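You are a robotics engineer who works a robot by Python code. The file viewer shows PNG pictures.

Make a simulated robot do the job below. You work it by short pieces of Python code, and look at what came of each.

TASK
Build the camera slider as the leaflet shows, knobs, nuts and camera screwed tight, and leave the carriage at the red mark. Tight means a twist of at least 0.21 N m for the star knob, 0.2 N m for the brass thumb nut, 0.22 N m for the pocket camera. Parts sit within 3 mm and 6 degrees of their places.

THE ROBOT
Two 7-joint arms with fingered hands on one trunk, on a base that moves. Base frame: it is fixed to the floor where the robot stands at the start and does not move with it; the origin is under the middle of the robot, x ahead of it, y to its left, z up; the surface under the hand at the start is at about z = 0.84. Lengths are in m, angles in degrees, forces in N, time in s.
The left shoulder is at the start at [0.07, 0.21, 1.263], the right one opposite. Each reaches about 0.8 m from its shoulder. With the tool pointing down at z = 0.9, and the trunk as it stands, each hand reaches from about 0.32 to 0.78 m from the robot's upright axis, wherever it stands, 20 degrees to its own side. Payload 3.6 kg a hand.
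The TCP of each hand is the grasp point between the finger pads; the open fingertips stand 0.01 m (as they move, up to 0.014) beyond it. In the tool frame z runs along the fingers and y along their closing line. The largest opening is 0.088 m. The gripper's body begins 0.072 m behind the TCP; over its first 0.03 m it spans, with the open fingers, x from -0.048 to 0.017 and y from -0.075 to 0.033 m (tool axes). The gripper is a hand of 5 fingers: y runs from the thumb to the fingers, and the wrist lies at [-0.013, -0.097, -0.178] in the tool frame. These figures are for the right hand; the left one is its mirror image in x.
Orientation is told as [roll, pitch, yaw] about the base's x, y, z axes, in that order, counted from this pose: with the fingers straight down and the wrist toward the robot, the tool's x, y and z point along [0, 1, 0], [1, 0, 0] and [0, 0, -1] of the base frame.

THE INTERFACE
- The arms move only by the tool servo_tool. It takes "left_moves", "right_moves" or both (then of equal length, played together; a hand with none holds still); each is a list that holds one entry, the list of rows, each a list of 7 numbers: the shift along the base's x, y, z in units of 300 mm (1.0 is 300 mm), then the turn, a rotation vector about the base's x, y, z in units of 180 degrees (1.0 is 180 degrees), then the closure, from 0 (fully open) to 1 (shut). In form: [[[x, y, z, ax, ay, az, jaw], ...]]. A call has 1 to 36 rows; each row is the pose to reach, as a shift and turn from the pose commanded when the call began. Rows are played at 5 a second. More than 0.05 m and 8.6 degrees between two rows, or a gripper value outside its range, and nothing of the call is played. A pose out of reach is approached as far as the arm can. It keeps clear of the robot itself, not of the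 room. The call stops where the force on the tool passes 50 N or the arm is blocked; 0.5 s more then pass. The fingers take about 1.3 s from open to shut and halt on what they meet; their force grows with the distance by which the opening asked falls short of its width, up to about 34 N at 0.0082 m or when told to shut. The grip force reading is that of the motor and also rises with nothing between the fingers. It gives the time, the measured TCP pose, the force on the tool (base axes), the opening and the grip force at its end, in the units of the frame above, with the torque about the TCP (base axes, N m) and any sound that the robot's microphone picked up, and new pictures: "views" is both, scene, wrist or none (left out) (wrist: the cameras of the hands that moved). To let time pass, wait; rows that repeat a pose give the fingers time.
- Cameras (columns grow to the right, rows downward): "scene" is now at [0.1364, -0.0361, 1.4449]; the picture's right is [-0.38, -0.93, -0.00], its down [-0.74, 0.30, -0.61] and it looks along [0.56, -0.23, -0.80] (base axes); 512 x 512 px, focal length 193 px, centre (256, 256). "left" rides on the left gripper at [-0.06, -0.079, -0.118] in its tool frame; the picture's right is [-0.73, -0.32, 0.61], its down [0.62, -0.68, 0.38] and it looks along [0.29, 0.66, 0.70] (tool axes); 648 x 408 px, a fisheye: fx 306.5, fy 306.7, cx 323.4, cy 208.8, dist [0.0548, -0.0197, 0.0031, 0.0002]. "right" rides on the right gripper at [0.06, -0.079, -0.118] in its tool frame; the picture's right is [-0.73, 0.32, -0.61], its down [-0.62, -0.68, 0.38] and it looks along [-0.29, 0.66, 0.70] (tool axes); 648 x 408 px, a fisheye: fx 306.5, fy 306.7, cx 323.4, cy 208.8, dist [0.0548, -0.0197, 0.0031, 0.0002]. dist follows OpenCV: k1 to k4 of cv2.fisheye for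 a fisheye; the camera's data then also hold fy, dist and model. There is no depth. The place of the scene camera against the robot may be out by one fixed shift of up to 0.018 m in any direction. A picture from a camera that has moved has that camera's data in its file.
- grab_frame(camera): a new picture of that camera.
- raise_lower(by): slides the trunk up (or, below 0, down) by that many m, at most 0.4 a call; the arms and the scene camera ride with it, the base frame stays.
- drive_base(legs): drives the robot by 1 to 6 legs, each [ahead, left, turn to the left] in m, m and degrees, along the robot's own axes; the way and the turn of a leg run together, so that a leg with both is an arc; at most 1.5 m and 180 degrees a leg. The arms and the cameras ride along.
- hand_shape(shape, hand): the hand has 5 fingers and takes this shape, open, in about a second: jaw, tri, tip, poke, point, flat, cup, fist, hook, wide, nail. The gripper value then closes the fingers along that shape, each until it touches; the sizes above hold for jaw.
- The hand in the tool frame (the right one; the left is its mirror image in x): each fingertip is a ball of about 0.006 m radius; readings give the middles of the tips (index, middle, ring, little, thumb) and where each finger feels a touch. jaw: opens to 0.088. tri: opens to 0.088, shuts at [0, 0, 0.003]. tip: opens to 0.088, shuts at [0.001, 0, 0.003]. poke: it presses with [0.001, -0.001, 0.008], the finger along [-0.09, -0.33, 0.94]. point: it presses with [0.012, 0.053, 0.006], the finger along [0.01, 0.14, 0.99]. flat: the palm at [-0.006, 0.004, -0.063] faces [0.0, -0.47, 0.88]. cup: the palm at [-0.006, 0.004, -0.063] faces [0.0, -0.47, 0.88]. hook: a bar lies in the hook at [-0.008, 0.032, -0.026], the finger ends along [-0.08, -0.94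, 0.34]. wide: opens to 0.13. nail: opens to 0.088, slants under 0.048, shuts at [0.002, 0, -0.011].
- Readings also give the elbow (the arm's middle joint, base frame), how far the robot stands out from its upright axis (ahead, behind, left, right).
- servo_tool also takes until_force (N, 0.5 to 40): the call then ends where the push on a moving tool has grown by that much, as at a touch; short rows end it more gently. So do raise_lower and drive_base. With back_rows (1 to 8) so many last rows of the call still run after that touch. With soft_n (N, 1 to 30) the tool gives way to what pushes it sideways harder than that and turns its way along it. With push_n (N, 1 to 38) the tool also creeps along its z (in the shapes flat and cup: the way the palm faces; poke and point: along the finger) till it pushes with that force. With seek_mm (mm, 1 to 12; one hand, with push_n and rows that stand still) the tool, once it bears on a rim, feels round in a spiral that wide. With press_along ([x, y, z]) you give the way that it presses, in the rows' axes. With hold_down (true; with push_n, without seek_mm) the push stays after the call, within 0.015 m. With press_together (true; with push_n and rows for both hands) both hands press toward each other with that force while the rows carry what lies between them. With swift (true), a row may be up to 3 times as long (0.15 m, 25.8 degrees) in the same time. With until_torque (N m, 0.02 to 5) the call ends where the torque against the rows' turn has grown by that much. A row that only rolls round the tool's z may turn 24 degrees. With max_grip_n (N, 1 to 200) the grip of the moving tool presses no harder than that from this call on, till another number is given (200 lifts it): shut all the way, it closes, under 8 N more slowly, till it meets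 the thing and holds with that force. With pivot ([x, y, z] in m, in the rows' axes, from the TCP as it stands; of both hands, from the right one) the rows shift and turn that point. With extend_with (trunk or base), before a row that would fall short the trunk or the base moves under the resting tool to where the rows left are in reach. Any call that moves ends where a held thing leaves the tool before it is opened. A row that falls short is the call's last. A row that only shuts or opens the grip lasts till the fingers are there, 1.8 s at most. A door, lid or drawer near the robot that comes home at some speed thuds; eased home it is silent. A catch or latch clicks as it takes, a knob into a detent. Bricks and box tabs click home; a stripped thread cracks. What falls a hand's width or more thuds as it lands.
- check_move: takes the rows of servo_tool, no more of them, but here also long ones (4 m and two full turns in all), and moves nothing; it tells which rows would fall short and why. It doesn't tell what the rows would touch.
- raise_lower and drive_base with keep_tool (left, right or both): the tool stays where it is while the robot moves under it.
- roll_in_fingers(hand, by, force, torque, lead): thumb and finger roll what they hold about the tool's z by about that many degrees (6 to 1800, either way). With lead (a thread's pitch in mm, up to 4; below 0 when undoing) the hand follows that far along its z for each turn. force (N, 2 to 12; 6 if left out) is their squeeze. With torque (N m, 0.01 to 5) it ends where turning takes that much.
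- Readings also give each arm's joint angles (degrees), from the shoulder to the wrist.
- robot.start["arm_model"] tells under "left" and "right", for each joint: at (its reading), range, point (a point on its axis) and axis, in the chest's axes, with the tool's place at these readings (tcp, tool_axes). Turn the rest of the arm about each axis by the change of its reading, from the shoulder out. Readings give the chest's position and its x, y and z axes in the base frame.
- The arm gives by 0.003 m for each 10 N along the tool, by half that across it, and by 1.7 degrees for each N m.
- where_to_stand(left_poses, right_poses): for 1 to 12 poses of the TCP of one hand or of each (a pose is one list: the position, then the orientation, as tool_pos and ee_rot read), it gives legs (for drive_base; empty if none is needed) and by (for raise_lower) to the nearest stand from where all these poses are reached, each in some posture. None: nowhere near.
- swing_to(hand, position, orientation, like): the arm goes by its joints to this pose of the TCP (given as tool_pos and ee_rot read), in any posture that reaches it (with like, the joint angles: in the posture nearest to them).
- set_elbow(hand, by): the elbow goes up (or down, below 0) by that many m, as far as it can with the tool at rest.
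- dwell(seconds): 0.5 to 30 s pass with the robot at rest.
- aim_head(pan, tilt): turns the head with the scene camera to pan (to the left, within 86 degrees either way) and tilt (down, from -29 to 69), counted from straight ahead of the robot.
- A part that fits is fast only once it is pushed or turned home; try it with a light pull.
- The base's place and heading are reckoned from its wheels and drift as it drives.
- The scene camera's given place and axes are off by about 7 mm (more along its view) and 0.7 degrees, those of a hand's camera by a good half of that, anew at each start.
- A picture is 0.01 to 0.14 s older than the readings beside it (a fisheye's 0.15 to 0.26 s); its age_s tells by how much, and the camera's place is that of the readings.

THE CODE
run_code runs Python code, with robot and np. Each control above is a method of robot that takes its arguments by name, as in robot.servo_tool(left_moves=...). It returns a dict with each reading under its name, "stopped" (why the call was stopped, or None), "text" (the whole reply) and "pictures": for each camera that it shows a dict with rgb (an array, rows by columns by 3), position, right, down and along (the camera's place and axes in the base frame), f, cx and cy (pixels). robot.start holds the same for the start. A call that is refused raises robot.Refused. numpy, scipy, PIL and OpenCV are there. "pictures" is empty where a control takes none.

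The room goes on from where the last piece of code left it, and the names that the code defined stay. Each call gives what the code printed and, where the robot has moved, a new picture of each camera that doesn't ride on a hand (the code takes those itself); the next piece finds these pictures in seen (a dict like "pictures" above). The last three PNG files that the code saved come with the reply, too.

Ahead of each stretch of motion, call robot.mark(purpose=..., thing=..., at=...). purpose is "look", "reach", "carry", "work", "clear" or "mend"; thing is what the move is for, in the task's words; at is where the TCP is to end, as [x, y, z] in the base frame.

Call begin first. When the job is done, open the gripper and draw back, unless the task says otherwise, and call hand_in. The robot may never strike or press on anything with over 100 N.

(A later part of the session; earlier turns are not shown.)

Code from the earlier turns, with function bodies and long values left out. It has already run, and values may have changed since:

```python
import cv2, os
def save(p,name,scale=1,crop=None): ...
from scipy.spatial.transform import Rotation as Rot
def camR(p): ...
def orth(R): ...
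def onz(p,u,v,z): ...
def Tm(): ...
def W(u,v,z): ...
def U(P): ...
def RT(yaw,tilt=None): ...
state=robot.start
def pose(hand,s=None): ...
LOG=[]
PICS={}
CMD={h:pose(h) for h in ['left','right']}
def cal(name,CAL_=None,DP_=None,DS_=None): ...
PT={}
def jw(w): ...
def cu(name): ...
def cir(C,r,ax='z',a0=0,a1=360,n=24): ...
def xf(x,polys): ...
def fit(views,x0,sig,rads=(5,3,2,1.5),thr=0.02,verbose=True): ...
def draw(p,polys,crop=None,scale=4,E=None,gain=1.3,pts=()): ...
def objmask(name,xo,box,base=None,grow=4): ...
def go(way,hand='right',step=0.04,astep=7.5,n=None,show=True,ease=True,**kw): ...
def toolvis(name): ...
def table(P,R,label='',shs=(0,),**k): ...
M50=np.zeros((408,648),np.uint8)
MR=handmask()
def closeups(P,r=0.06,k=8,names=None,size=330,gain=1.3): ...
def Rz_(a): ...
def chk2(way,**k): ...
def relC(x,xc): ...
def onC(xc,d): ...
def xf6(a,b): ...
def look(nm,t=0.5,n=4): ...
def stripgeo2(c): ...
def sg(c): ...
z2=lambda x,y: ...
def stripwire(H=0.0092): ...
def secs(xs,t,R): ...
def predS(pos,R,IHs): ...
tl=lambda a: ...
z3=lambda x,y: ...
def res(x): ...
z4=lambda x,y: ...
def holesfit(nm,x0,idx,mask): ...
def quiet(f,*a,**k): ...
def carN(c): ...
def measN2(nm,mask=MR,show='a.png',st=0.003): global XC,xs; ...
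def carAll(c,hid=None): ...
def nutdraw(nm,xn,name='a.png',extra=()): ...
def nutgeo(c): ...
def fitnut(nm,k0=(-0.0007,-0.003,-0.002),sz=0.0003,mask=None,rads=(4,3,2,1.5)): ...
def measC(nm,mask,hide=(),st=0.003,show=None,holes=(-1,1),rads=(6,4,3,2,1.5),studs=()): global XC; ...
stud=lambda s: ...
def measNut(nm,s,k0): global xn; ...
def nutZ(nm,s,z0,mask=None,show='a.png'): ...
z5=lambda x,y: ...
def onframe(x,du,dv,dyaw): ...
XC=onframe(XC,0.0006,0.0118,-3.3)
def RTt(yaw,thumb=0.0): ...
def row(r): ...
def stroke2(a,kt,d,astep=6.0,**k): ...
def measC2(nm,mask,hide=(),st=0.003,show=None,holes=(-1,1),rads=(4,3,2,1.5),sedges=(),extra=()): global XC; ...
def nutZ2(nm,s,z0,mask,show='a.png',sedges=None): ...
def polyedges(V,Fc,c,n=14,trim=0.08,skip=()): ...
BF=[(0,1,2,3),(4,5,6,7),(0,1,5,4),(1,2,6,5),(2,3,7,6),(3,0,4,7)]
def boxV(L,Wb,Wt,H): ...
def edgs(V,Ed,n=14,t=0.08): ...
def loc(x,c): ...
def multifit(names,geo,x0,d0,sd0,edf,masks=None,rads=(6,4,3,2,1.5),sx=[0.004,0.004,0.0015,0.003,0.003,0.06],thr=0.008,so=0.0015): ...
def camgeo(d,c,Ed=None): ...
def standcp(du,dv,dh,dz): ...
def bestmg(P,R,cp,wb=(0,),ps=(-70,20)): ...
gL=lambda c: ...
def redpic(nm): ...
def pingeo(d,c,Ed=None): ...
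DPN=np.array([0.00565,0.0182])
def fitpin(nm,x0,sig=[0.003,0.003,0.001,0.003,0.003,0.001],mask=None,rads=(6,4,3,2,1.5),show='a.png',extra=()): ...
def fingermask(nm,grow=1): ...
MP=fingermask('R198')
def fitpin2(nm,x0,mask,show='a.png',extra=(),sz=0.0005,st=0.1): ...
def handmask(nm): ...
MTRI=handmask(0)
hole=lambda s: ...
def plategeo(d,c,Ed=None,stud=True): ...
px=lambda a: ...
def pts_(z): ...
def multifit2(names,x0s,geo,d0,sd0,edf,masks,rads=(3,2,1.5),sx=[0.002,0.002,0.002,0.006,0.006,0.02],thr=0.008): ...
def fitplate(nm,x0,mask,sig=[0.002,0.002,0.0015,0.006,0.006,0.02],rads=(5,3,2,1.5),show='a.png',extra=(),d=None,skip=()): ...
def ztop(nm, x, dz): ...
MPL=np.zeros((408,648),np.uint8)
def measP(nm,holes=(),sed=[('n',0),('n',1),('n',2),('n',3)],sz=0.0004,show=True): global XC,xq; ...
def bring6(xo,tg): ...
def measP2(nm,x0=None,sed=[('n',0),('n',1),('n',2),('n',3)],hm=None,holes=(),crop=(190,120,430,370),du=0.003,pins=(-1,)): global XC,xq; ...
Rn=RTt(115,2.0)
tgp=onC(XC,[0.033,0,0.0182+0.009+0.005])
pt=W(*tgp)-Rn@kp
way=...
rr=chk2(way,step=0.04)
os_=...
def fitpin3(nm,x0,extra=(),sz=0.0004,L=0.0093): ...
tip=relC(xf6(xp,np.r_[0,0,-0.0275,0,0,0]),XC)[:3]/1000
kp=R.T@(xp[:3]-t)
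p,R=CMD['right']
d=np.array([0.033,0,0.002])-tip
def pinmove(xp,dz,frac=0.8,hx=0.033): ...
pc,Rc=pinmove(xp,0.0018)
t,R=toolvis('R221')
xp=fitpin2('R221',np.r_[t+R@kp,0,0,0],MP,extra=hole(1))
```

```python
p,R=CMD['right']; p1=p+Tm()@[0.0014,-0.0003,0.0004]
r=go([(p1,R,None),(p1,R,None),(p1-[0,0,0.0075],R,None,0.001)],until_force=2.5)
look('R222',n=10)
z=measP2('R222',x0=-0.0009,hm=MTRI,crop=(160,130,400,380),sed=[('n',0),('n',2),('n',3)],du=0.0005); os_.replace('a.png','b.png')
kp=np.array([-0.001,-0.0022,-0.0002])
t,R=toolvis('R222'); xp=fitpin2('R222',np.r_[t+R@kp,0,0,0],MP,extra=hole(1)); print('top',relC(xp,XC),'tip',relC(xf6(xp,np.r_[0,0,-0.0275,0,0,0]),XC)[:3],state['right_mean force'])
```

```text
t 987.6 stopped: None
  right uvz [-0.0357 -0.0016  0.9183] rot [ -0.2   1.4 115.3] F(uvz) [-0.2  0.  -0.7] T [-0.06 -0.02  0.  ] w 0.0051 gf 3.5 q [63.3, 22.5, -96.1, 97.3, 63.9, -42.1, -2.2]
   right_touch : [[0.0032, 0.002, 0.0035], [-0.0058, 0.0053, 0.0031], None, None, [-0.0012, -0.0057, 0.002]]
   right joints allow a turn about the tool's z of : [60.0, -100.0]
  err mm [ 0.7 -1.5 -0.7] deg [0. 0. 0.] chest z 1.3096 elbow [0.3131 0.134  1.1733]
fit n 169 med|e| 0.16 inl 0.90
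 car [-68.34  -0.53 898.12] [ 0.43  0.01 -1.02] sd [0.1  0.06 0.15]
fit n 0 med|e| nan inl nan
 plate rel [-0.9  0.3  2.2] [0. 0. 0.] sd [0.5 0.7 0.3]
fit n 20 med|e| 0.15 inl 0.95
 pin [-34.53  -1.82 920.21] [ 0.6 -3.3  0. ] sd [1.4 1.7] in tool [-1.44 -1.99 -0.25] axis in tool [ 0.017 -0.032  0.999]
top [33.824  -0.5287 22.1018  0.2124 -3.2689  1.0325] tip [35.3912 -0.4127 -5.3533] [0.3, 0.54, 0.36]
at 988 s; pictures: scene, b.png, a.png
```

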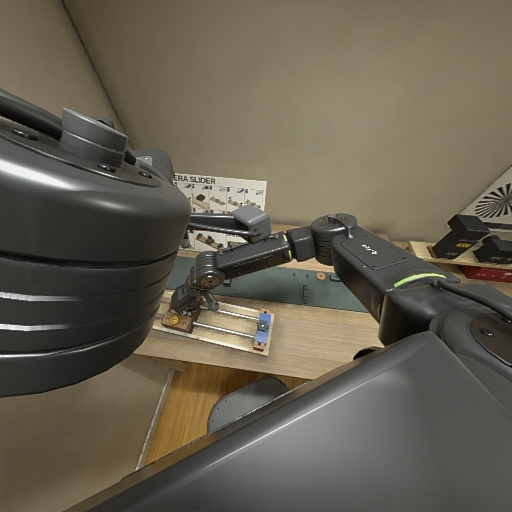

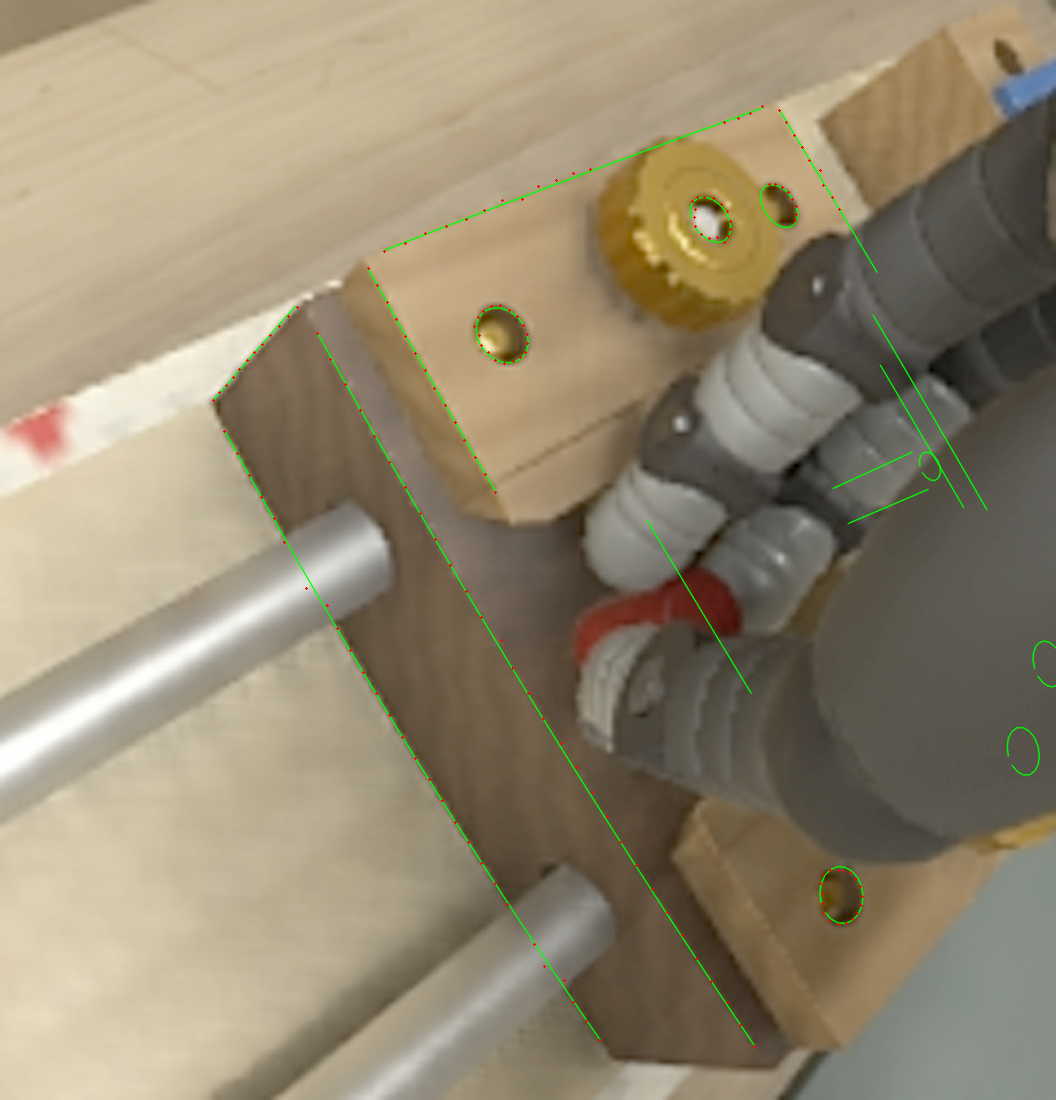

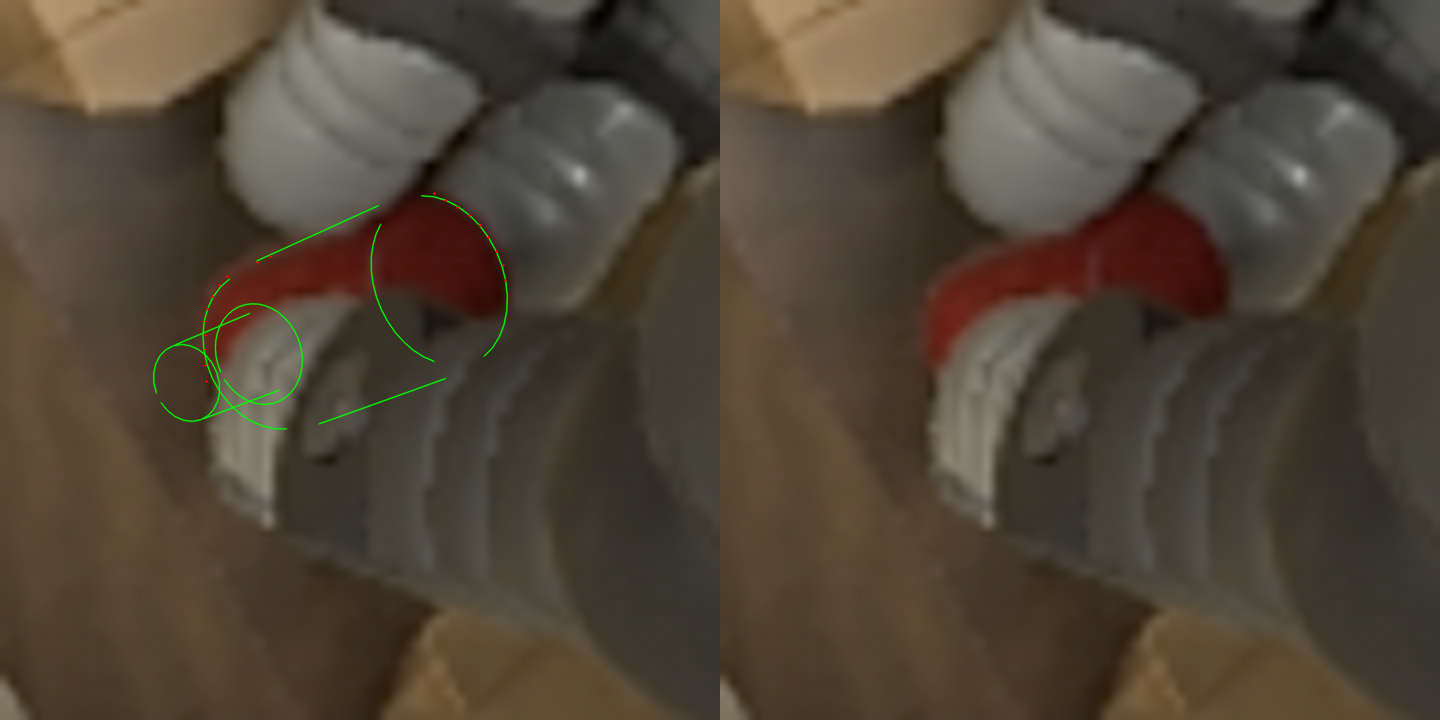

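```python
p,R=CMD['right']
r=go([(p+Tm()@[-0.0004,0.0004,-0.004],R,None,0.001)],until_force=2.0)
print(r['right_touch'])
p,R=CMD['right']
robot.mark(purpose='clear',thing='red pin',at=[float(x) for x in p+Tm()@[0.004,0,0.03]])
r=go([(p+[0,0,0.0005],R,jw(0.016)),(p+Tm()@[0.001,0,0.008],R,None,0.008),(p+Tm()@[0.004,0,0.03],RTt(112,0),jw(0.03),0.015)],max_grip_n=200,show=False)
look('R223',n=8)
z=measP2('R223',x0=-0.0009,hm=MTRI|MPL,crop=(160,150,400,400),sed=[('n',0),('n',2),('n',3)],du=0.001,pins=(-1,1)); os_.replace('a.png','b.png')
x=fitpin('R223',xf6(XC,np.r_[0.033,0,0.0182,0,0,0]),sig=[0.0005,0.0005,0.002,0.04,0.04,0.001],mask=MP,rads=(4,3,2,1.5)); print(relC(x,XC))
```

```text
t 989.6 stopped: stopped in row 5 (right hand): the force on the tool changed by as much as was asked; the commanded pose now lies on the row's line, as far along as the tool got
  right uvz [-0.0365 -0.0014  0.9177] rot [ -0.2   1.4 115.3] F(uvz) [0.4 0.5 0.7] T [ 0.03  0.01 -0.01] w 0.005 gf 4.0 q [63.2, 22.3, -96.1, 97.0, 63.9, -42.1, -2.3]
   right_touch : [[0.0029, 0.002, 0.003], [-0.0073, 0.0052, 0.0052], None, None, [-0.0018, -0.0055, 0.0021]]
   right joints allow a turn about the tool's z of : [60.0, -100.0]
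   stopped in row 5 (right hand) : the force on the tool changed by as much as was asked; the commanded pose now lies on the row's line, as far along as the tool got
  (CMD reset to measured)
  err mm [ 0.3 -1.7  2.7] deg [0. 0. 0.] chest z 1.3096 elbow [0.3131 0.134  1.1733]
[[0.0029, 0.002, 0.003], [-0.0073, 0.0052, 0.0052], None, None, [-0.0018, -0.0055, 0.0021]]
fit n 135 med|e| 0.15 inl 0.96
 car [-68.87   0.58 896.81] [ 0.6   0.08 -1.05] sd [0.17 0.08 0.31]
fit n 4 med|e| 0.05 inl 1.00
 plate rel [-0.73  0.3   2.19] [0. 0. 0.] sd [0.29 0.7  0.29]
fit n 43 med|e| 0.20 inl 0.91
 obj mm [-36.02  -0.67 914.78] deg [-0.11 -2.07 -1.05] sd [0.44 0.18 0.68] [0.78 0.97 0.06]
 pin in tool [-2.63  2.15 32.1 ]
[32.8423 -0.4575 18.018  -0.6862 -2.1637  0.0106]
at 993 s; pictures: scene, b.png, a.png
```

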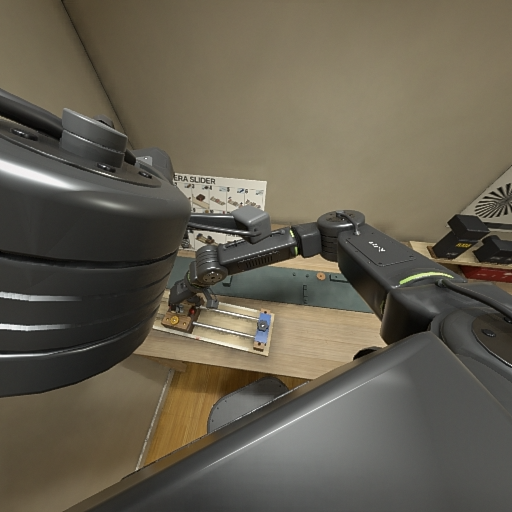

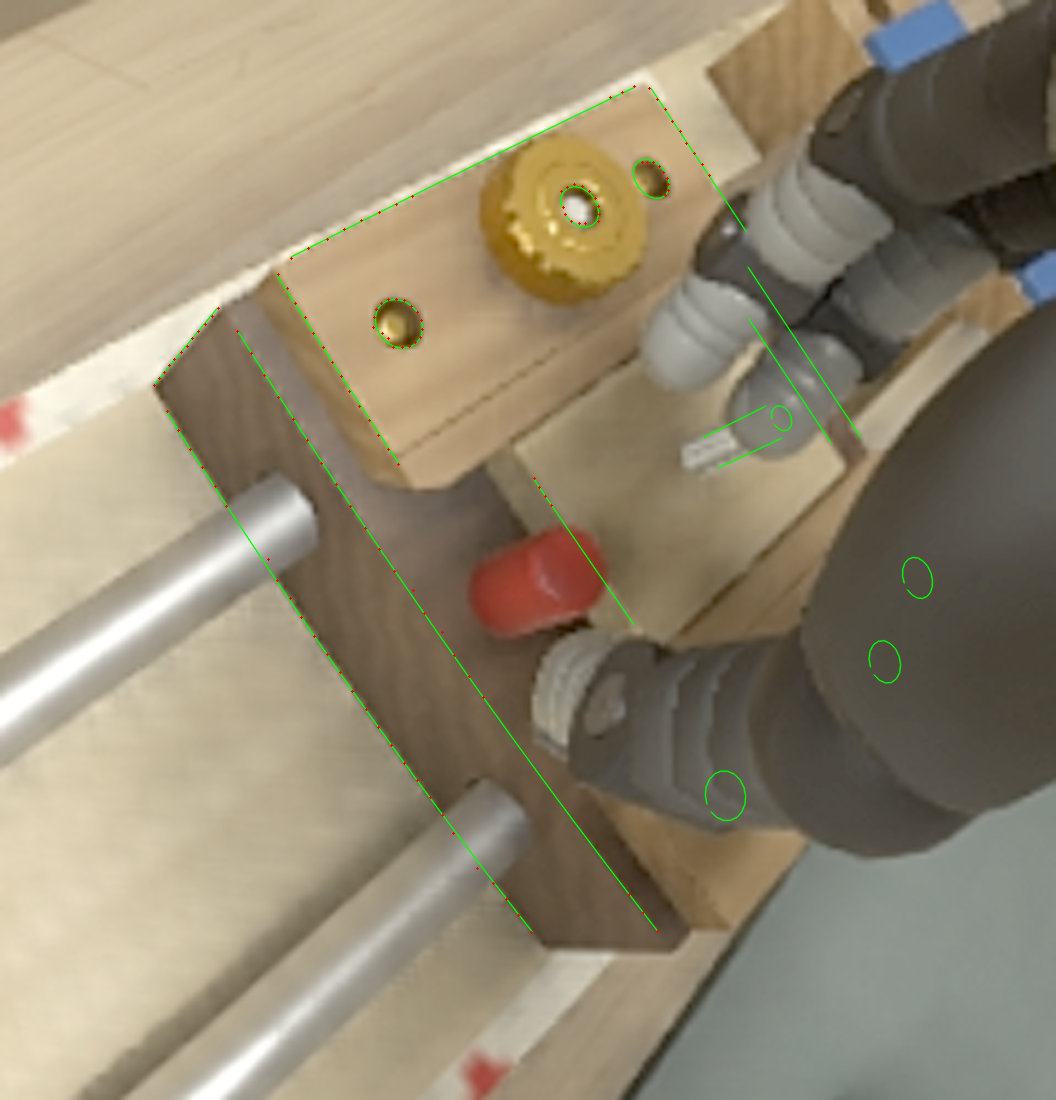

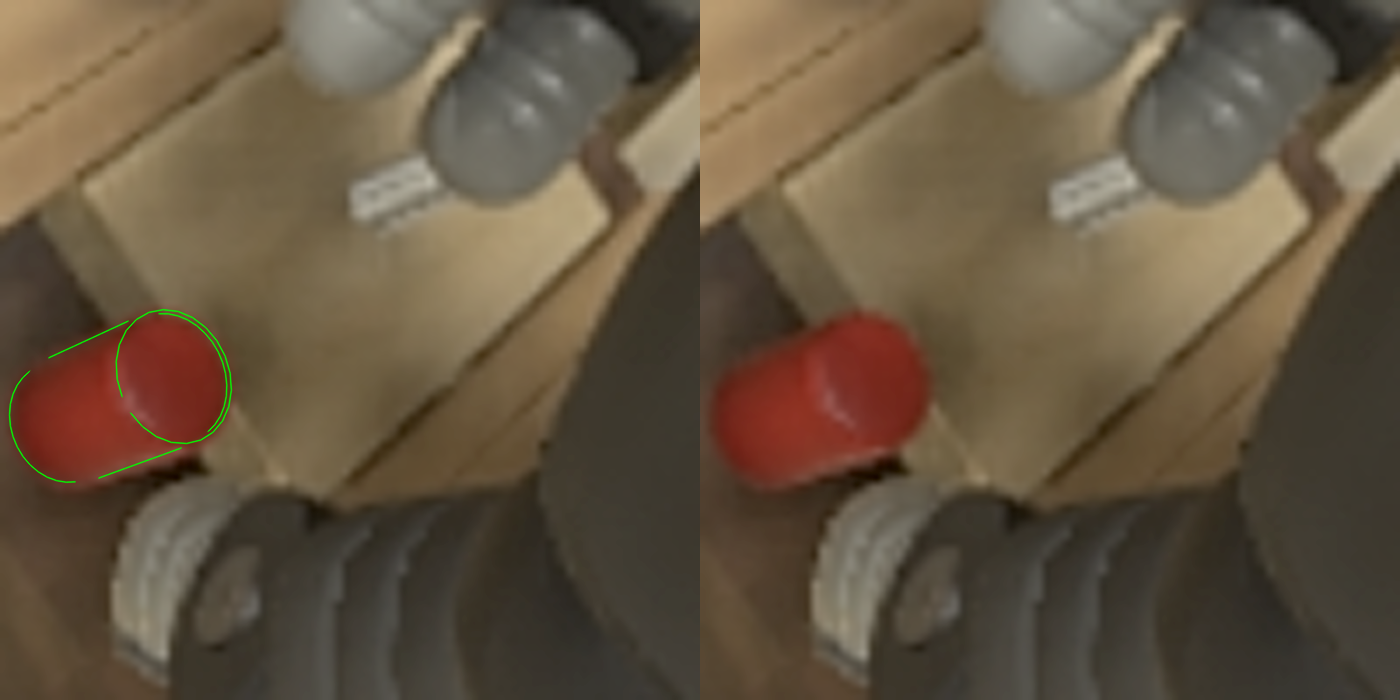

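```python
save(closeups(U(PT['cork']),r=0.03,k=12,size=400),'a.png')
for r_ in LOG:
    if r_['right_shape']=='nail': print('%.1f'%r_['t'],str(r_['stopped'])[:20],U(pose('right',r_)[0]),'w',r_['right_grip_width'],'gf',r_['right_finger_force'],np.round(np.array(r_['right_fingertips'])[[0,4]]*1000,1).tolist(),[None if a is None else np.round(np.array(a)*1000,1).tolist() for a in np.array(r_.get('right_touch',[None]*5),dtype=object)[[0,4]]])
```

```text
245.5 None [0.2677 0.2406 0.8876] w 0.0818 gf 0.1 [[1.2, 47.6, 2.5], [-0.2, -48.5, 2.4]] [None, None]
247.3 None [0.2677 0.2406 0.8876] w 0.0311 gf 0.1 [[1.2, 20.1, -10.6], [1.5, -22.0, -11.9]] [None, None]
250.0 None [0.2703 0.2418 0.8556] w 0.0306 gf 0.1 [[1.2, 20.1, -10.6], [1.0, -20.3, -12.2]] [None, None]
253.1 stopped in row 10 (r [0.2686 0.242  0.8412] w 0.0291 gf 0.1 [[2.9, 19.6, -10.6], [1.0, -20.3, -12.2]] [[4.6, 18.5, -5.3], None]
254.9 None [0.269  0.2407 0.8466] w 0.0299 gf 0.0 [[1.3, 21.1, -11.0], [1.0, -20.3, -12.2]] [None, None]
256.2 None [0.2685 0.2413 0.8479] w 0.0299 gf 0.0 [[1.3, 21.1, -11.0], [1.0, -20.3, -12.2]] [None, None]
257.8 None [0.2685 0.2429 0.8484] w 0.0129 gf 4.0 [[2.7, 10.4, -10.7], [1.8, -13.6, -12.1]] [[0.1, 5.9, -6.0], [0.1, -8.6, -6.2]]
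259.3 None [0.2688 0.2414 0.8517] w 0.0119 gf 3.6 [[1.8, 10.9, -10.6], [1.8, -12.7, -11.5]] [[-1.4, 8.0, -4.8], [-0.8, -8.9, -6.2]]
260.3 None [0.2687 0.2415 0.8517] w 0.0117 gf 4.2 [[1.8, 10.9, -10.6], [1.8, -12.7, -11.5]] [[-1.5, 8.3, -5.0], [-0.7, -9.0, -6.9]]
262.0 None [0.2687 0.2409 0.8521] w 0.0271 gf 0.1 [[1.7, 20.0, -10.5], [2.3, -20.0, -11.7]] [None, None]
262.9 None [0.2675 0.2409 0.847 ] w 0.027 gf 0.1 [[1.7, 20.0, -10.5], [2.3, -20.0, -11.7]] [None, None]
264.4 None [0.2654 0.2411 0.8476] w 0.027 gf 0.1 [[1.7, 20.0, -10.5], [2.3, -20.0, -11.7]] [None, None]
266.0 None [0.2651 0.2426 0.8466] w 0.0108 gf 2.8 [[2.8, 10.1, -10.2], [2.1, -14.9, -11.0]] [[2.8, 6.3, -9.0], [2.4, -11.4, -9.6]]
266.5 None [0.2653 0.2426 0.8467] w 0.0108 gf 3.5 [[2.8, 10.1, -10.2], [2.1, -14.9, -11.0]] [[2.8, 6.2, -9.3], [2.6, -11.1, -8.2]]
267.4 None [0.2668 0.2429 0.8514] w 0.0096 gf 2.9 [[2.6, 8.7, -9.6], [2.1, -14.9, -11.0]] [[1.4, 6.5, -5.7], [1.9, -11.2, -6.1]]
268.2 None [0.2667 0.2429 0.8513] w 0.0096 gf 3.0 [[2.6, 8.7, -9.6], [2.1, -14.9, -11.0]] [[2.3, 6.1, -5.5], [1.6, -10.9, -5.5]]
270.9 None [0.2525 0.2173 0.8904] w 0.0092 gf 2.8 [[2.6, 8.7, -9.6], [2.1, -14.3, -10.9]] [[0.7, 6.5, -6.2], [3.0, -10.5, -6.0]]
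275.0 None [-0.203  -0.0269  0.9226] w 0.0081 gf 2.8 [[2.9, 8.2, -10.4], [2.4, -13.4, -11.4]] [[1.9, 5.3, -6.0], [2.0, -9.7, -6.3]]
277.2 None [-0.2014 -0.0223  0.9129] w 0.0081 gf 3.2 [[2.9, 8.2, -10.4], [2.4, -13.4, -11.4]] [[2.0, 4.8, -6.0], [1.8, -10.4, -5.7]]
279.9 None [-0.2033 -0.0233  0.903 ] w 0.0084 gf 3.3 [[2.9, 8.2, -10.4], [2.4, -13.4, -11.4]] [[2.2, 5.1, -6.8], [2.9, -10.8, -6.9]]
281.3 None [-0.2034 -0.023   0.9031] w 0.0303 gf 0.1 [[1.3, 20.9, -11.3], [1.1, -21.6, -10.9]] [None, None]
287.7 None [0.6157 0.2564 0.9961] w 0.0303 gf 0.0 [[1.3, 20.9, -11.3], [1.0, -20.8, -10.9]] [None, None]
290.2 None [0.6149 0.2568 0.9966] w 0.0303 gf 0.1 [[1.3, 20.9, -11.3], [1.0, -20.8, -10.9]] [None, None]
291.4 None [0.6142 0.2579 0.9976] w 0.0303 gf 0.1 [[1.3, 20.9, -11.3], [1.0, -20.8, -10.9]] [None, None]
293.4 None [0.6152 0.2595 0.8627] w 0.0303 gf 0.0 [[1.3, 20.9, -11.3], [1.0, -20.8, -10.9]] [None, None]
294.8 None [0.6142 0.2602 0.8478] w 0.0303 gf 0.0 [[1.3, 20.9, -11.3], [1.0, -20.8, -10.9]] [None, None]
296.6 stopped in row 6 (ri [0.6149 0.2599 0.8419] w 0.0302 gf 0.0 [[1.3, 20.9, -11.3], [0.7, -21.6, -11.9]] [[4.2, 17.6, -3.8], None]
298.4 None [0.6149 0.2596 0.842 ] w 0.0297 gf 0.0 [[1.1, 20.5, -9.4], [0.7, -21.6, -11.9]] [[4.6, 18.6, -3.5], None]
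299.6 None [0.6141 0.259  0.8424] w 0.0299 gf 0.1 [[1.1, 20.5, -9.4], [0.7, -21.6, -11.9]] [[4.5, 18.9, -3.5], [0.0, -22.5, -6.1]]
300.5 None [0.6144 0.2589 0.8422] w 0.0161 gf 0.0 [[2.8, 10.3, -9.8], [2.4, -15.6, -11.3]] [[6.0, 8.0, -5.2], [0.1, -17.0, -6.2]]
301.1 None [0.6146 0.2587 0.8424] w 0.0123 gf 5.2 [[3.3, 10.8, -9.9], [2.4, -15.1, -12.2]] [[0.2, 6.3, -5.9], [0.4, -10.7, -5.0]]
302.2 None [0.6159 0.2592 0.8458] w 0.0097 gf 5.2 [[3.3, 10.8, -9.9], [1.6, -14.9, -10.1]] [[-1.2, 5.5, -4.7], [-0.3, -12.0, -5.5]]
303.0 None [0.6159 0.2592 0.8459] w 0.0097 gf 4.9 [[3.3, 10.8, -9.9], [1.6, -14.9, -10.1]] [[-1.1, 5.7, -5.0], [-0.4, -10.9, -5.3]]
305.4 None [0.6159 0.2592 0.9795] w 0.0097 gf 5.1 [[3.3, 10.8, -9.9], [1.6, -14.9, -10.1]] [[-0.8, 5.9, -5.2], [-1.1, -11.1, -4.8]]
310.0 None [0.1749 0.004  0.9243] w 0.0104 gf 3.5 [[3.3, 10.8, -9.9], [1.6, -14.9, -10.1]] [[-1.5, 6.1, -4.5], [-0.3, -9.4, -4.2]]
312.1 None [0.1758 0.0042 0.9166] w 0.0104 gf 3.5 [[3.3, 10.8, -9.9], [1.6, -14.9, -10.1]] [[-1.0, 6.1, -4.9], [-1.0, -10.1, -5.2]]
315.1 stopped in row 8 (ri [0.1772 0.0054 0.9042] w 0.0105 gf 3.4 [[3.3, 10.8, -9.9], [1.6, -14.9, -10.1]] [[-0.7, 5.5, -4.6], [-1.5, -9.6, -5.5]]
317.2 None [0.1768 0.0057 0.904 ] w 0.0294 gf 0.0 [[0.7, 21.3, -9.9], [1.6, -22.2, -11.4]] [None, None]
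321.7 None [0.5154 0.2548 0.8923] w 0.0295 gf 0.0 [[0.7, 21.3, -9.9], [1.6, -22.2, -11.4]] [None, None]
at 993 s; pictures: a.png
```

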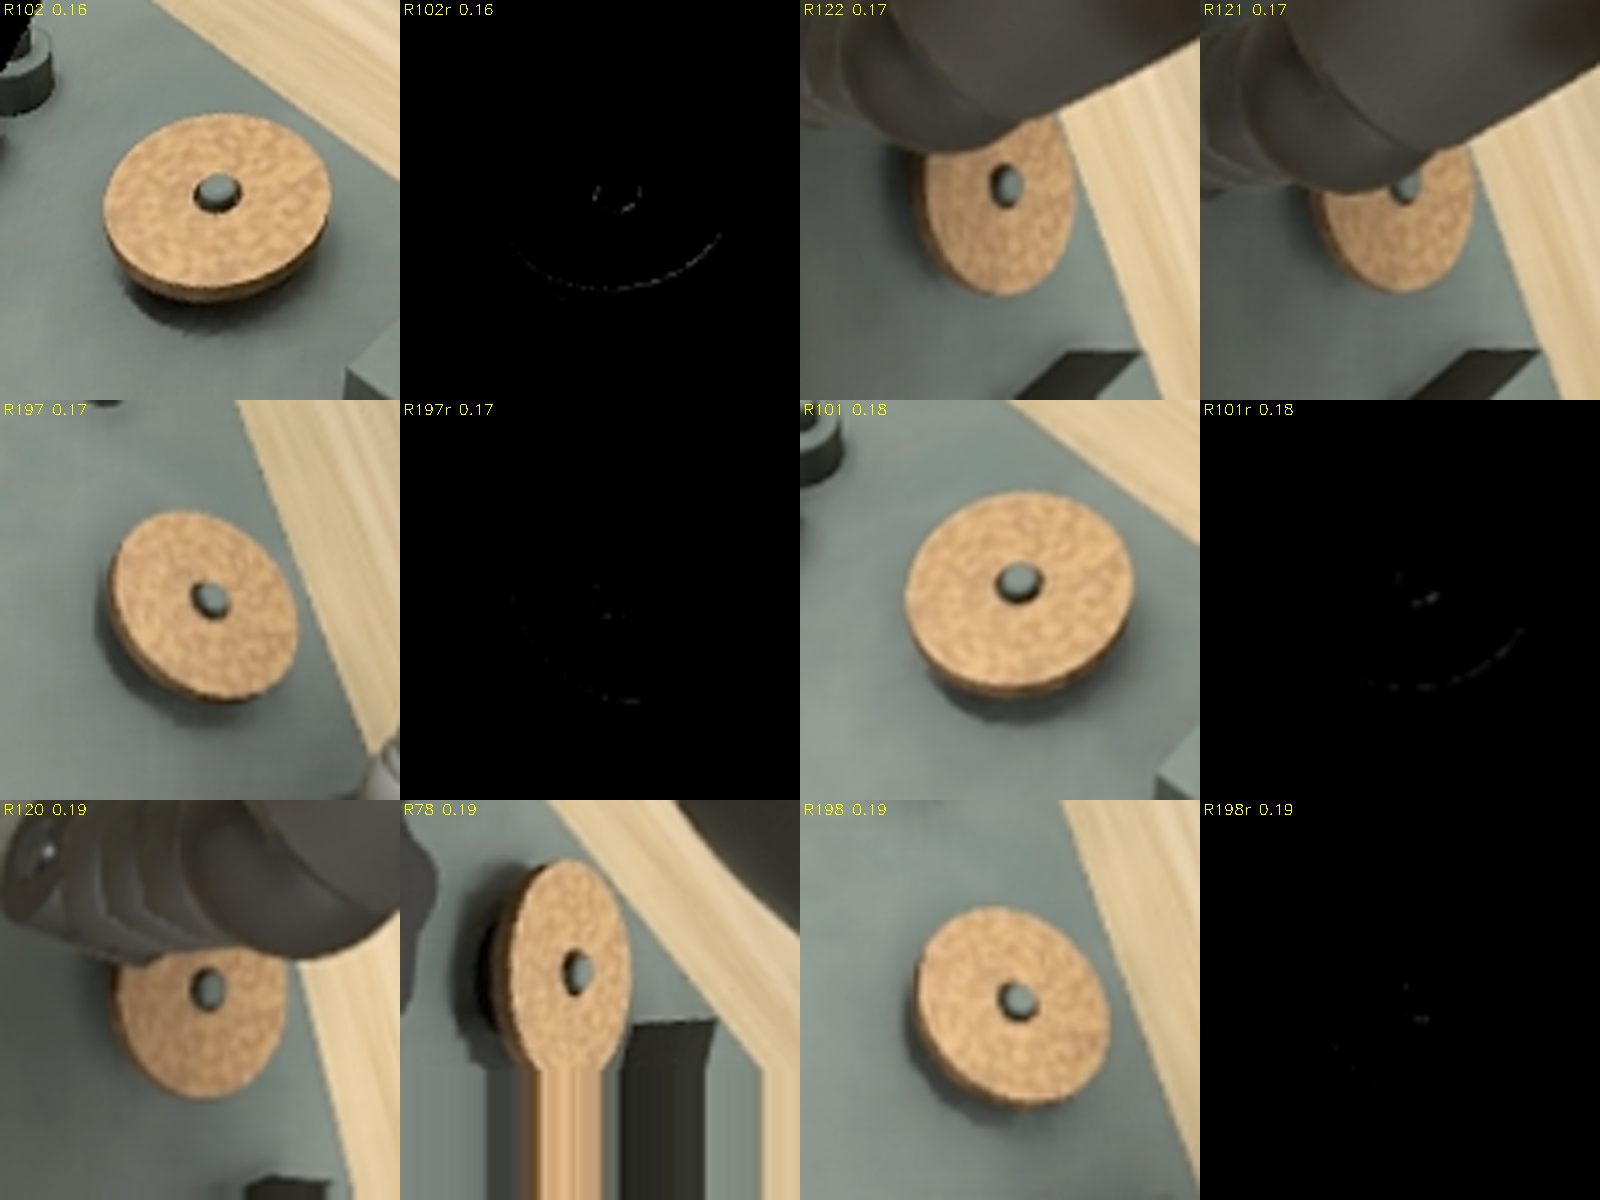

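```python
for k in [n for n in PICS if n.endswith('r')]: PICS.pop(k)
def discgeo(d,c,Ed=None):
    R_,H,rh=d[:3]; a0=np.arctan2(c[1],c[0]); G=[cir((0,0,0),R_-0.0001,n=48)]
    a=a0+np.linspace(-1.2,1.2,20); G.append(np.stack([R_*np.cos(a),R_*np.sin(a),0*a-H],1))
    a=a0+np.linspace(-1.4,1.4,12); G.append(np.stack([rh*np.cos(a),rh*np.sin(a),0*a],1))
    return G
XW,DW,im=multifit(['R102','R101','R197','R198','R196','R216'],discgeo,np.r_[U(PT['cork'])+[0,0.001,0],0,0,0],np.array([0.0165,0.0035,0.0035]),[0.001,0.001,0.0005],lambda d,c:None,masks=[M50*0]*6,sx=[0.003,0.003,0.002,0.01,0.01,0.001],rads=(5,3,2,1.5)); save(im,'a.png')
for y in (-20,0,20,40,60): table(W(XW[0],XW[1],0.861),RT(y),'yaw %d'%y)
```

```text
fit n 458 med|e| 0.13 inl 0.90
pose [369.6 247.7 859.9] [0.2 0.5 0. ] dims [15.72  8.61  3.26] sd [0.18 0.15 0.06]
yaw -20
   sh0 N psi -125..35 best 25 mg 16 [  72.   69. -125.  109.   21.  -65.  132.] [0.54 0.13 1.25]
   sh0 F psi -115..-105 best -115 mg 5 [   2.  -15.   39.  109.  159.   65. -167.] [ 0.32 -0.14  1.01]
   sh0 F psi 15..35 best 30 mg 6 [  80.   66. -136.  109. -158.   64.  -43.] [0.53 0.13 1.27]
yaw 0
   sh0 N psi -130..30 best 20 mg 28 [  64.   75. -117.  110.   10.  -53.  117.] [0.58 0.1  1.25]
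   sh0 N psi 130..130 best 130 mg 2 [  86.   -5.  145.  110.   -9.  -51. -122.] [0.2  0.11 1.27]
yaw 20
   sh0 N psi -130..25 best -25 mg 36 [-23.  57.  -5. 108.  22. -44.  48.] [ 0.62 -0.02  1.14]
   sh0 N psi 130..130 best 130 mg 5 [  85.   -1.  142.  108.  -22.  -63. -132.] [0.22 0.12 1.26]
   sh0 F psi -95..-90 best -90 mg 4 [ -11.    8.   30.  108. -160.   65.  167.] [ 0.45 -0.13  1.01]
   sh0 F psi -60..-15 best -50 mg 8 [ -22.   37.    9.  108. -156.   52. -157.] [ 0.58 -0.08  1.08]
   sh0 F psi 130..130 best 130 mg 5 [ 85.  -1. 142. 108. 158.  63.  48.] [0.22 0.12 1.26]
yaw 40
   sh0 N psi -110..25 best -30 mg 41 [-25.  54.   1. 103.  47. -37.   7.] [ 0.62 -0.03  1.14]
   sh0 N psi 125..130 best 130 mg 8 [  83.    3.  139.  103.  -35.  -71. -142.] [0.25 0.14 1.25]
   sh0 F psi -110..-55 best -75 mg 18 [ -15.   21.   25.  103. -139.   63.  154.] [ 0.51 -0.1   1.03]
   sh0 F psi -25..5 best -10 mg 21 [ -21.   69.  -15.  103. -140.   26. -151.] [0.63 0.02 1.19]
   sh0 F psi 125..130 best 130 mg 8 [ 83.   3. 139. 103. 145.  71.  38.] [0.25 0.14 1.25]
yaw 60
   sh0 N psi -85..25 best -10 mg 48 [-17.  70. -17.  96.  82. -25. -26.] [0.62 0.02 1.19]
   sh0 N psi 120..130 best 125 mg 6 [  85.   10.  141.   96.  -52.  -73. -154.] [0.28 0.15 1.26]
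   sh0 F psi -85..25 best -45 mg 29 [ -19.   45.   10.   96. -112.   51.  143.] [ 0.59 -0.04  1.1 ]
   sh0 F psi 120..130 best 125 mg 6 [ 85.  10. 141.  96. 128.  73.  26.] [0.28 0.15 1.26]
at 993 s; pictures: a.png
```

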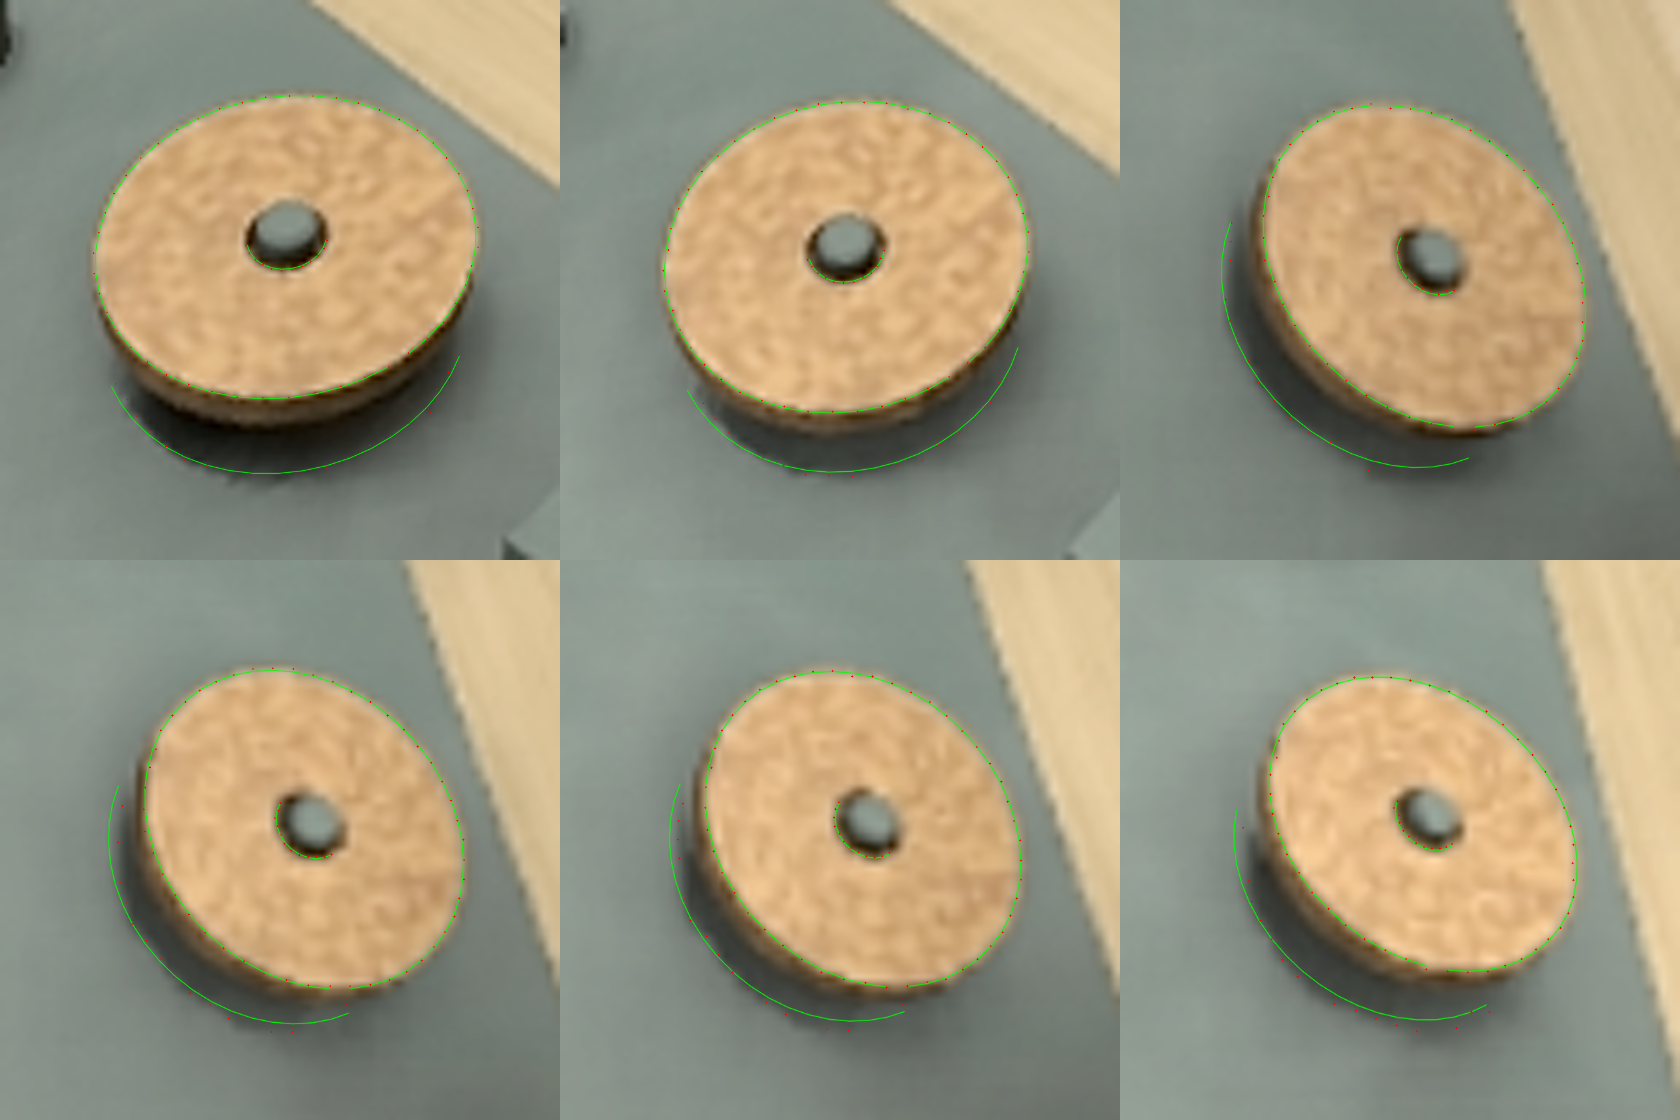

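```python
pxx=lambda a:np.array(a)/3.8+[120,140]-0.5+0.13
zt=0.8822-0.0182
cs=[U(onz(cal('R196'),*pxx(a),zt)) for a in[(497,447),(612,417),(790,868),(680,935)]]; print(np.array(cs).round(4))
cen=np.mean(cs,0); hd=np.arctan2(*(cs[3]-cs[0])[[1,0]]); Lh=np.linalg.norm(cs[3]-cs[0]); Wh=np.linalg.norm(cs[1]-cs[0]); print(cen,np.degrees(hd),Lh,Wh)
names=['R197','R196','R198','R216','R217','R101','R102']
def camd(nm,d):
    p=dict(cu(nm)); Rc=Rot.from_rotvec(d[3:]).as_matrix()@orth(camR(p)); p['position']=p['position']+d[:3]; p['right'],p['down'],p['along']=Rc.T; return p
ztop1=0.88076  # pin 1 top in R197
z0=np.r_[cen[0],cen[1],hd,Lh,Wh,0.018, 0.3696,0.2477,0.8595,0.0158,0.00326, 0.42227,0.25368,0.4618,0.2577]
s0=np.r_[0.003,0.003,0.03,0.003,0.002,0.002, 0.003,0.003,0.003,0.001,0.0003, 0.002,0.002,0.002,0.002]
views=[];ng=len(z0)
HM={'R197':MTRI|M50,'R196':MTRI|M50,'R198':MTRI|M50,'R216':MTRI|M50,'R217':MTRI|M50,'R101':MR,'R102':MR}
for i,nm in enumerate(names):
    p=cu(nm); c=p['position']; xh=np.r_[z0[0],z0[1],ztop1-0.0182-z0[5],0,0,z0[2]]; Ed=polyedges(boxV(z0[3],z0[4],z0[4],z0[5]),BF,loc(xh,c))
    pins=[k for k in(0,1) if not((k==0 and nm in('R198','R216','R217')))]
    M=HM[nm].copy()
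    for k in pins: M=objmask(nm,np.r_[z0[11+2*k:13+2*k],ztop1,0,0,0],([-0.006,0.006],[-0.006,0.006],[0,-0.0182]),M,3)
    cf=(lambda z,nm=nm:cu(nm)) if i==0 else (lambda z,nm=nm,i=i:camd(nm,z[ng+6*(i-1):ng+6*i]))
    def gf(z,cc,Ed=Ed,c=c):
        G=xf(np.r_[z[0],z[1],ztop1-0.0182-z[5],0,0,z[2]],edgs(boxV(z[3],z[4],z[4],z[5]),Ed,n=20))
        D=discgeo([z[9],0.003,z[10]],c-z0[6:9]); return G+xf(np.r_[z[6:9],0,0,0],[D[0],D[2]])
    views.append((cf,gf,M))
z,sd,E=fit(views,np.r_[z0,np.zeros(6*(len(names)-1))],np.r_[s0,np.tile([0.0015]*3+[0.004]*3,len(names)-1)],rads=(6,4,3,2,1.5),thr=0.008)
print('holder',(z[[0,1,3,4,5]]*1000).round(2),np.degrees(z[2]),'cork',(z[6:11]*1000).round(2),'sd',(sd[6:11]*1000).round(2)); print((z[ng:].reshape(-1,6)*[1000,1000,1000,57.3,57.3,57.3]).round(2))
ims=[cv2.resize(draw(v[0](z),v[1](z,None),E=e),(520,520)) for v,e in zip(views,E)][:6]; save(np.vstack([np.hstack(ims[:3]),np.hstack(ims[3:])]),'a.png')
```

```text
[[0.404  0.2403 0.864 ]
 [0.4019 0.2623 0.864 ]
 [0.4802 0.27   0.864 ]
 [0.4821 0.2467 0.864 ]]
[0.4421 0.2548 0.864 ] 4.691003403125421 0.07838538921933105 0.022172807968653417
fit n 1229 med|e| 0.11 inl 0.99
holder [442.76 254.75  78.8   23.5   15.12] 5.040445458523065 cork [368.84 248.19 858.07  15.91   3.3 ] sd [0.18 0.21 0.3  0.04 0.04]
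[[ 0.64  0.35 -1.85 -0.1  -0.08  0.11]
 [-0.95 -0.12 -0.02 -0.17 -0.11  0.02]
 [ 0.14  0.49 -0.69 -0.05 -0.08  0.  ]
 [-0.95 -0.6   0.85 -0.04 -0.05  0.1 ]
 [-0.01 -1.22  0.12 -0.06 -0.09  0.01]
 [-0.51 -0.64  0.03  0.09 -0.07  0.02]]
at 993 s; pictures: a.png
```

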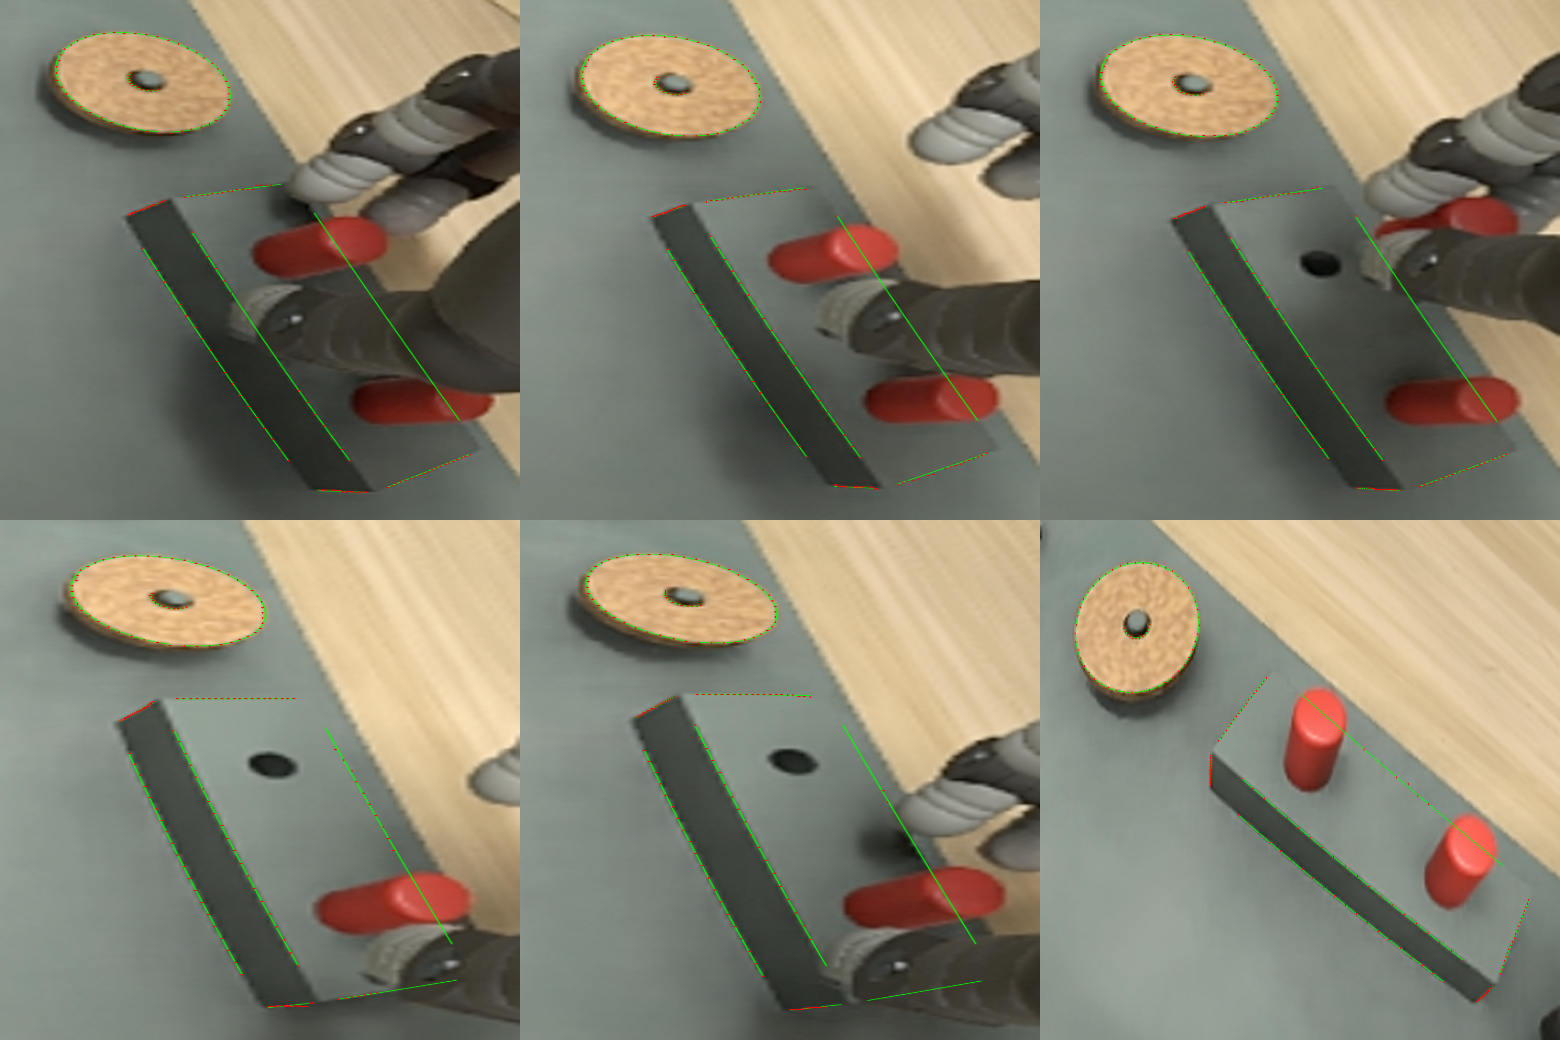

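```python
DW=np.array([0.01605,0.003,0.0033]); XW=np.r_[0.3688,0.2482,0.8575,0,0,0]
Rg=RTt(45,0.7); kw=np.array([0.0,-0.0022,0.002]); hov=W(*XW[:3])-Rg@kw+[0,0,0.018]
robot.mark(purpose='reach',thing='cork washer',at=[float(x) for x in hov-[0,0,0.018]])
way=[(W(0.0,0.02,0.975),RTt(103,0.7),jw(0.04)),(W(0.2,0.13,0.965),RTt(68,0.7),None),(hov+Tm()@[-0.035,-0.02,0.03],RTt(48,0.7),jw(0.044)),(hov,Rg,jw(0.042),0.025)]
rr=chk2(way,step=0.045)
def fitdisc(nm,x0,d,mask,sig=[0.003,0.003,0.003,0.003,0.003,0.001],rads=(6,4,3,2,1.5),full=False,low=False,extra=(),show='a.png'):
    p=cu(nm); c=loc(x0,p['position']); D=discgeo(d,c); G=[D[0],cir((0,0,0),d[2],n=20) if full else D[2]]+([D[1]] if low else [])
    x,sd,E=fit([(lambda x:p,lambda x,cc:xf(x,G),mask)],x0,sig,rads=rads,thr=0.008); t,R=toolvis(nm)
    print(' disc',(x[:3]*1000).round(2),np.degrees(x[3:5]).round(1),'sd',(sd[:3]*1000).round(2),np.degrees(sd[3:5]).round(1),'in tool',(R.T@(x[:3]-t)*1000).round(2))
    if show:
        cr=(250,215,370,335); save(np.hstack([draw(p,xf(x,G+[D[1]])+list(extra),crop=cr,scale=6.5,E=E[0],gain=1.5),draw(p,[],crop=cr,scale=6.5,gain=1.5)]),show)
    return x
M42=np.zeros((408,648),np.uint8)
cv2.fillPoly(M42,[(np.array([(612,435),(650,375),(715,315),(800,285),(880,265),(1296,350),(1296,816),(1030,816),(900,620),(760,690),(640,705),(548,665),(548,615),(595,598),(680,585),(688,550),(712,500),(668,492)])/2).astype(np.int32)],1)
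if 'every row is in reach' in rr['text']:
    r=go(way,step=0.045); look('R224',n=6); xw=fitdisc('R224',XW,DW,M42); print(state['right_fingertips'])
```

```text
15 every row is in reach
t 997.0 stopped: None
  right uvz [0.3677 0.2497 0.8768] rot [-0.2 -0.4 45. ] F(uvz) [ 0.1 -0.4 -0.2] T [ 0.01  0.03 -0.02] w 0.044 gf 0.1 q [35.0, 84.2, -82.5, 104.6, 21.4, -15.1, 60.5]
   right joints allow a turn about the tool's z of : [80.0, 0.0]
  err mm [ 0.4 -0.1 -0.7] deg [-0.07 -0.35 -0.01] chest z 1.3107 elbow [0.6183 0.0699 1.2631]
fit n 51 med|e| 0.12 inl 1.00
 disc [367.48 248.82 857.16] [0. 0.] sd [0.1  0.35 0.5 ] [0.2 0.2] in tool [ 0.35 -0.78 20.  ]
[[0.0067, 0.0276, 0.0033], [-0.0071, 0.0278, 0.0042], [-0.0204, -0.0058, -0.0469], [-0.0314, -0.0078, -0.0521], [0.0003, -0.0285, 0.0016]]
at 998 s; pictures: scene, a.png
```

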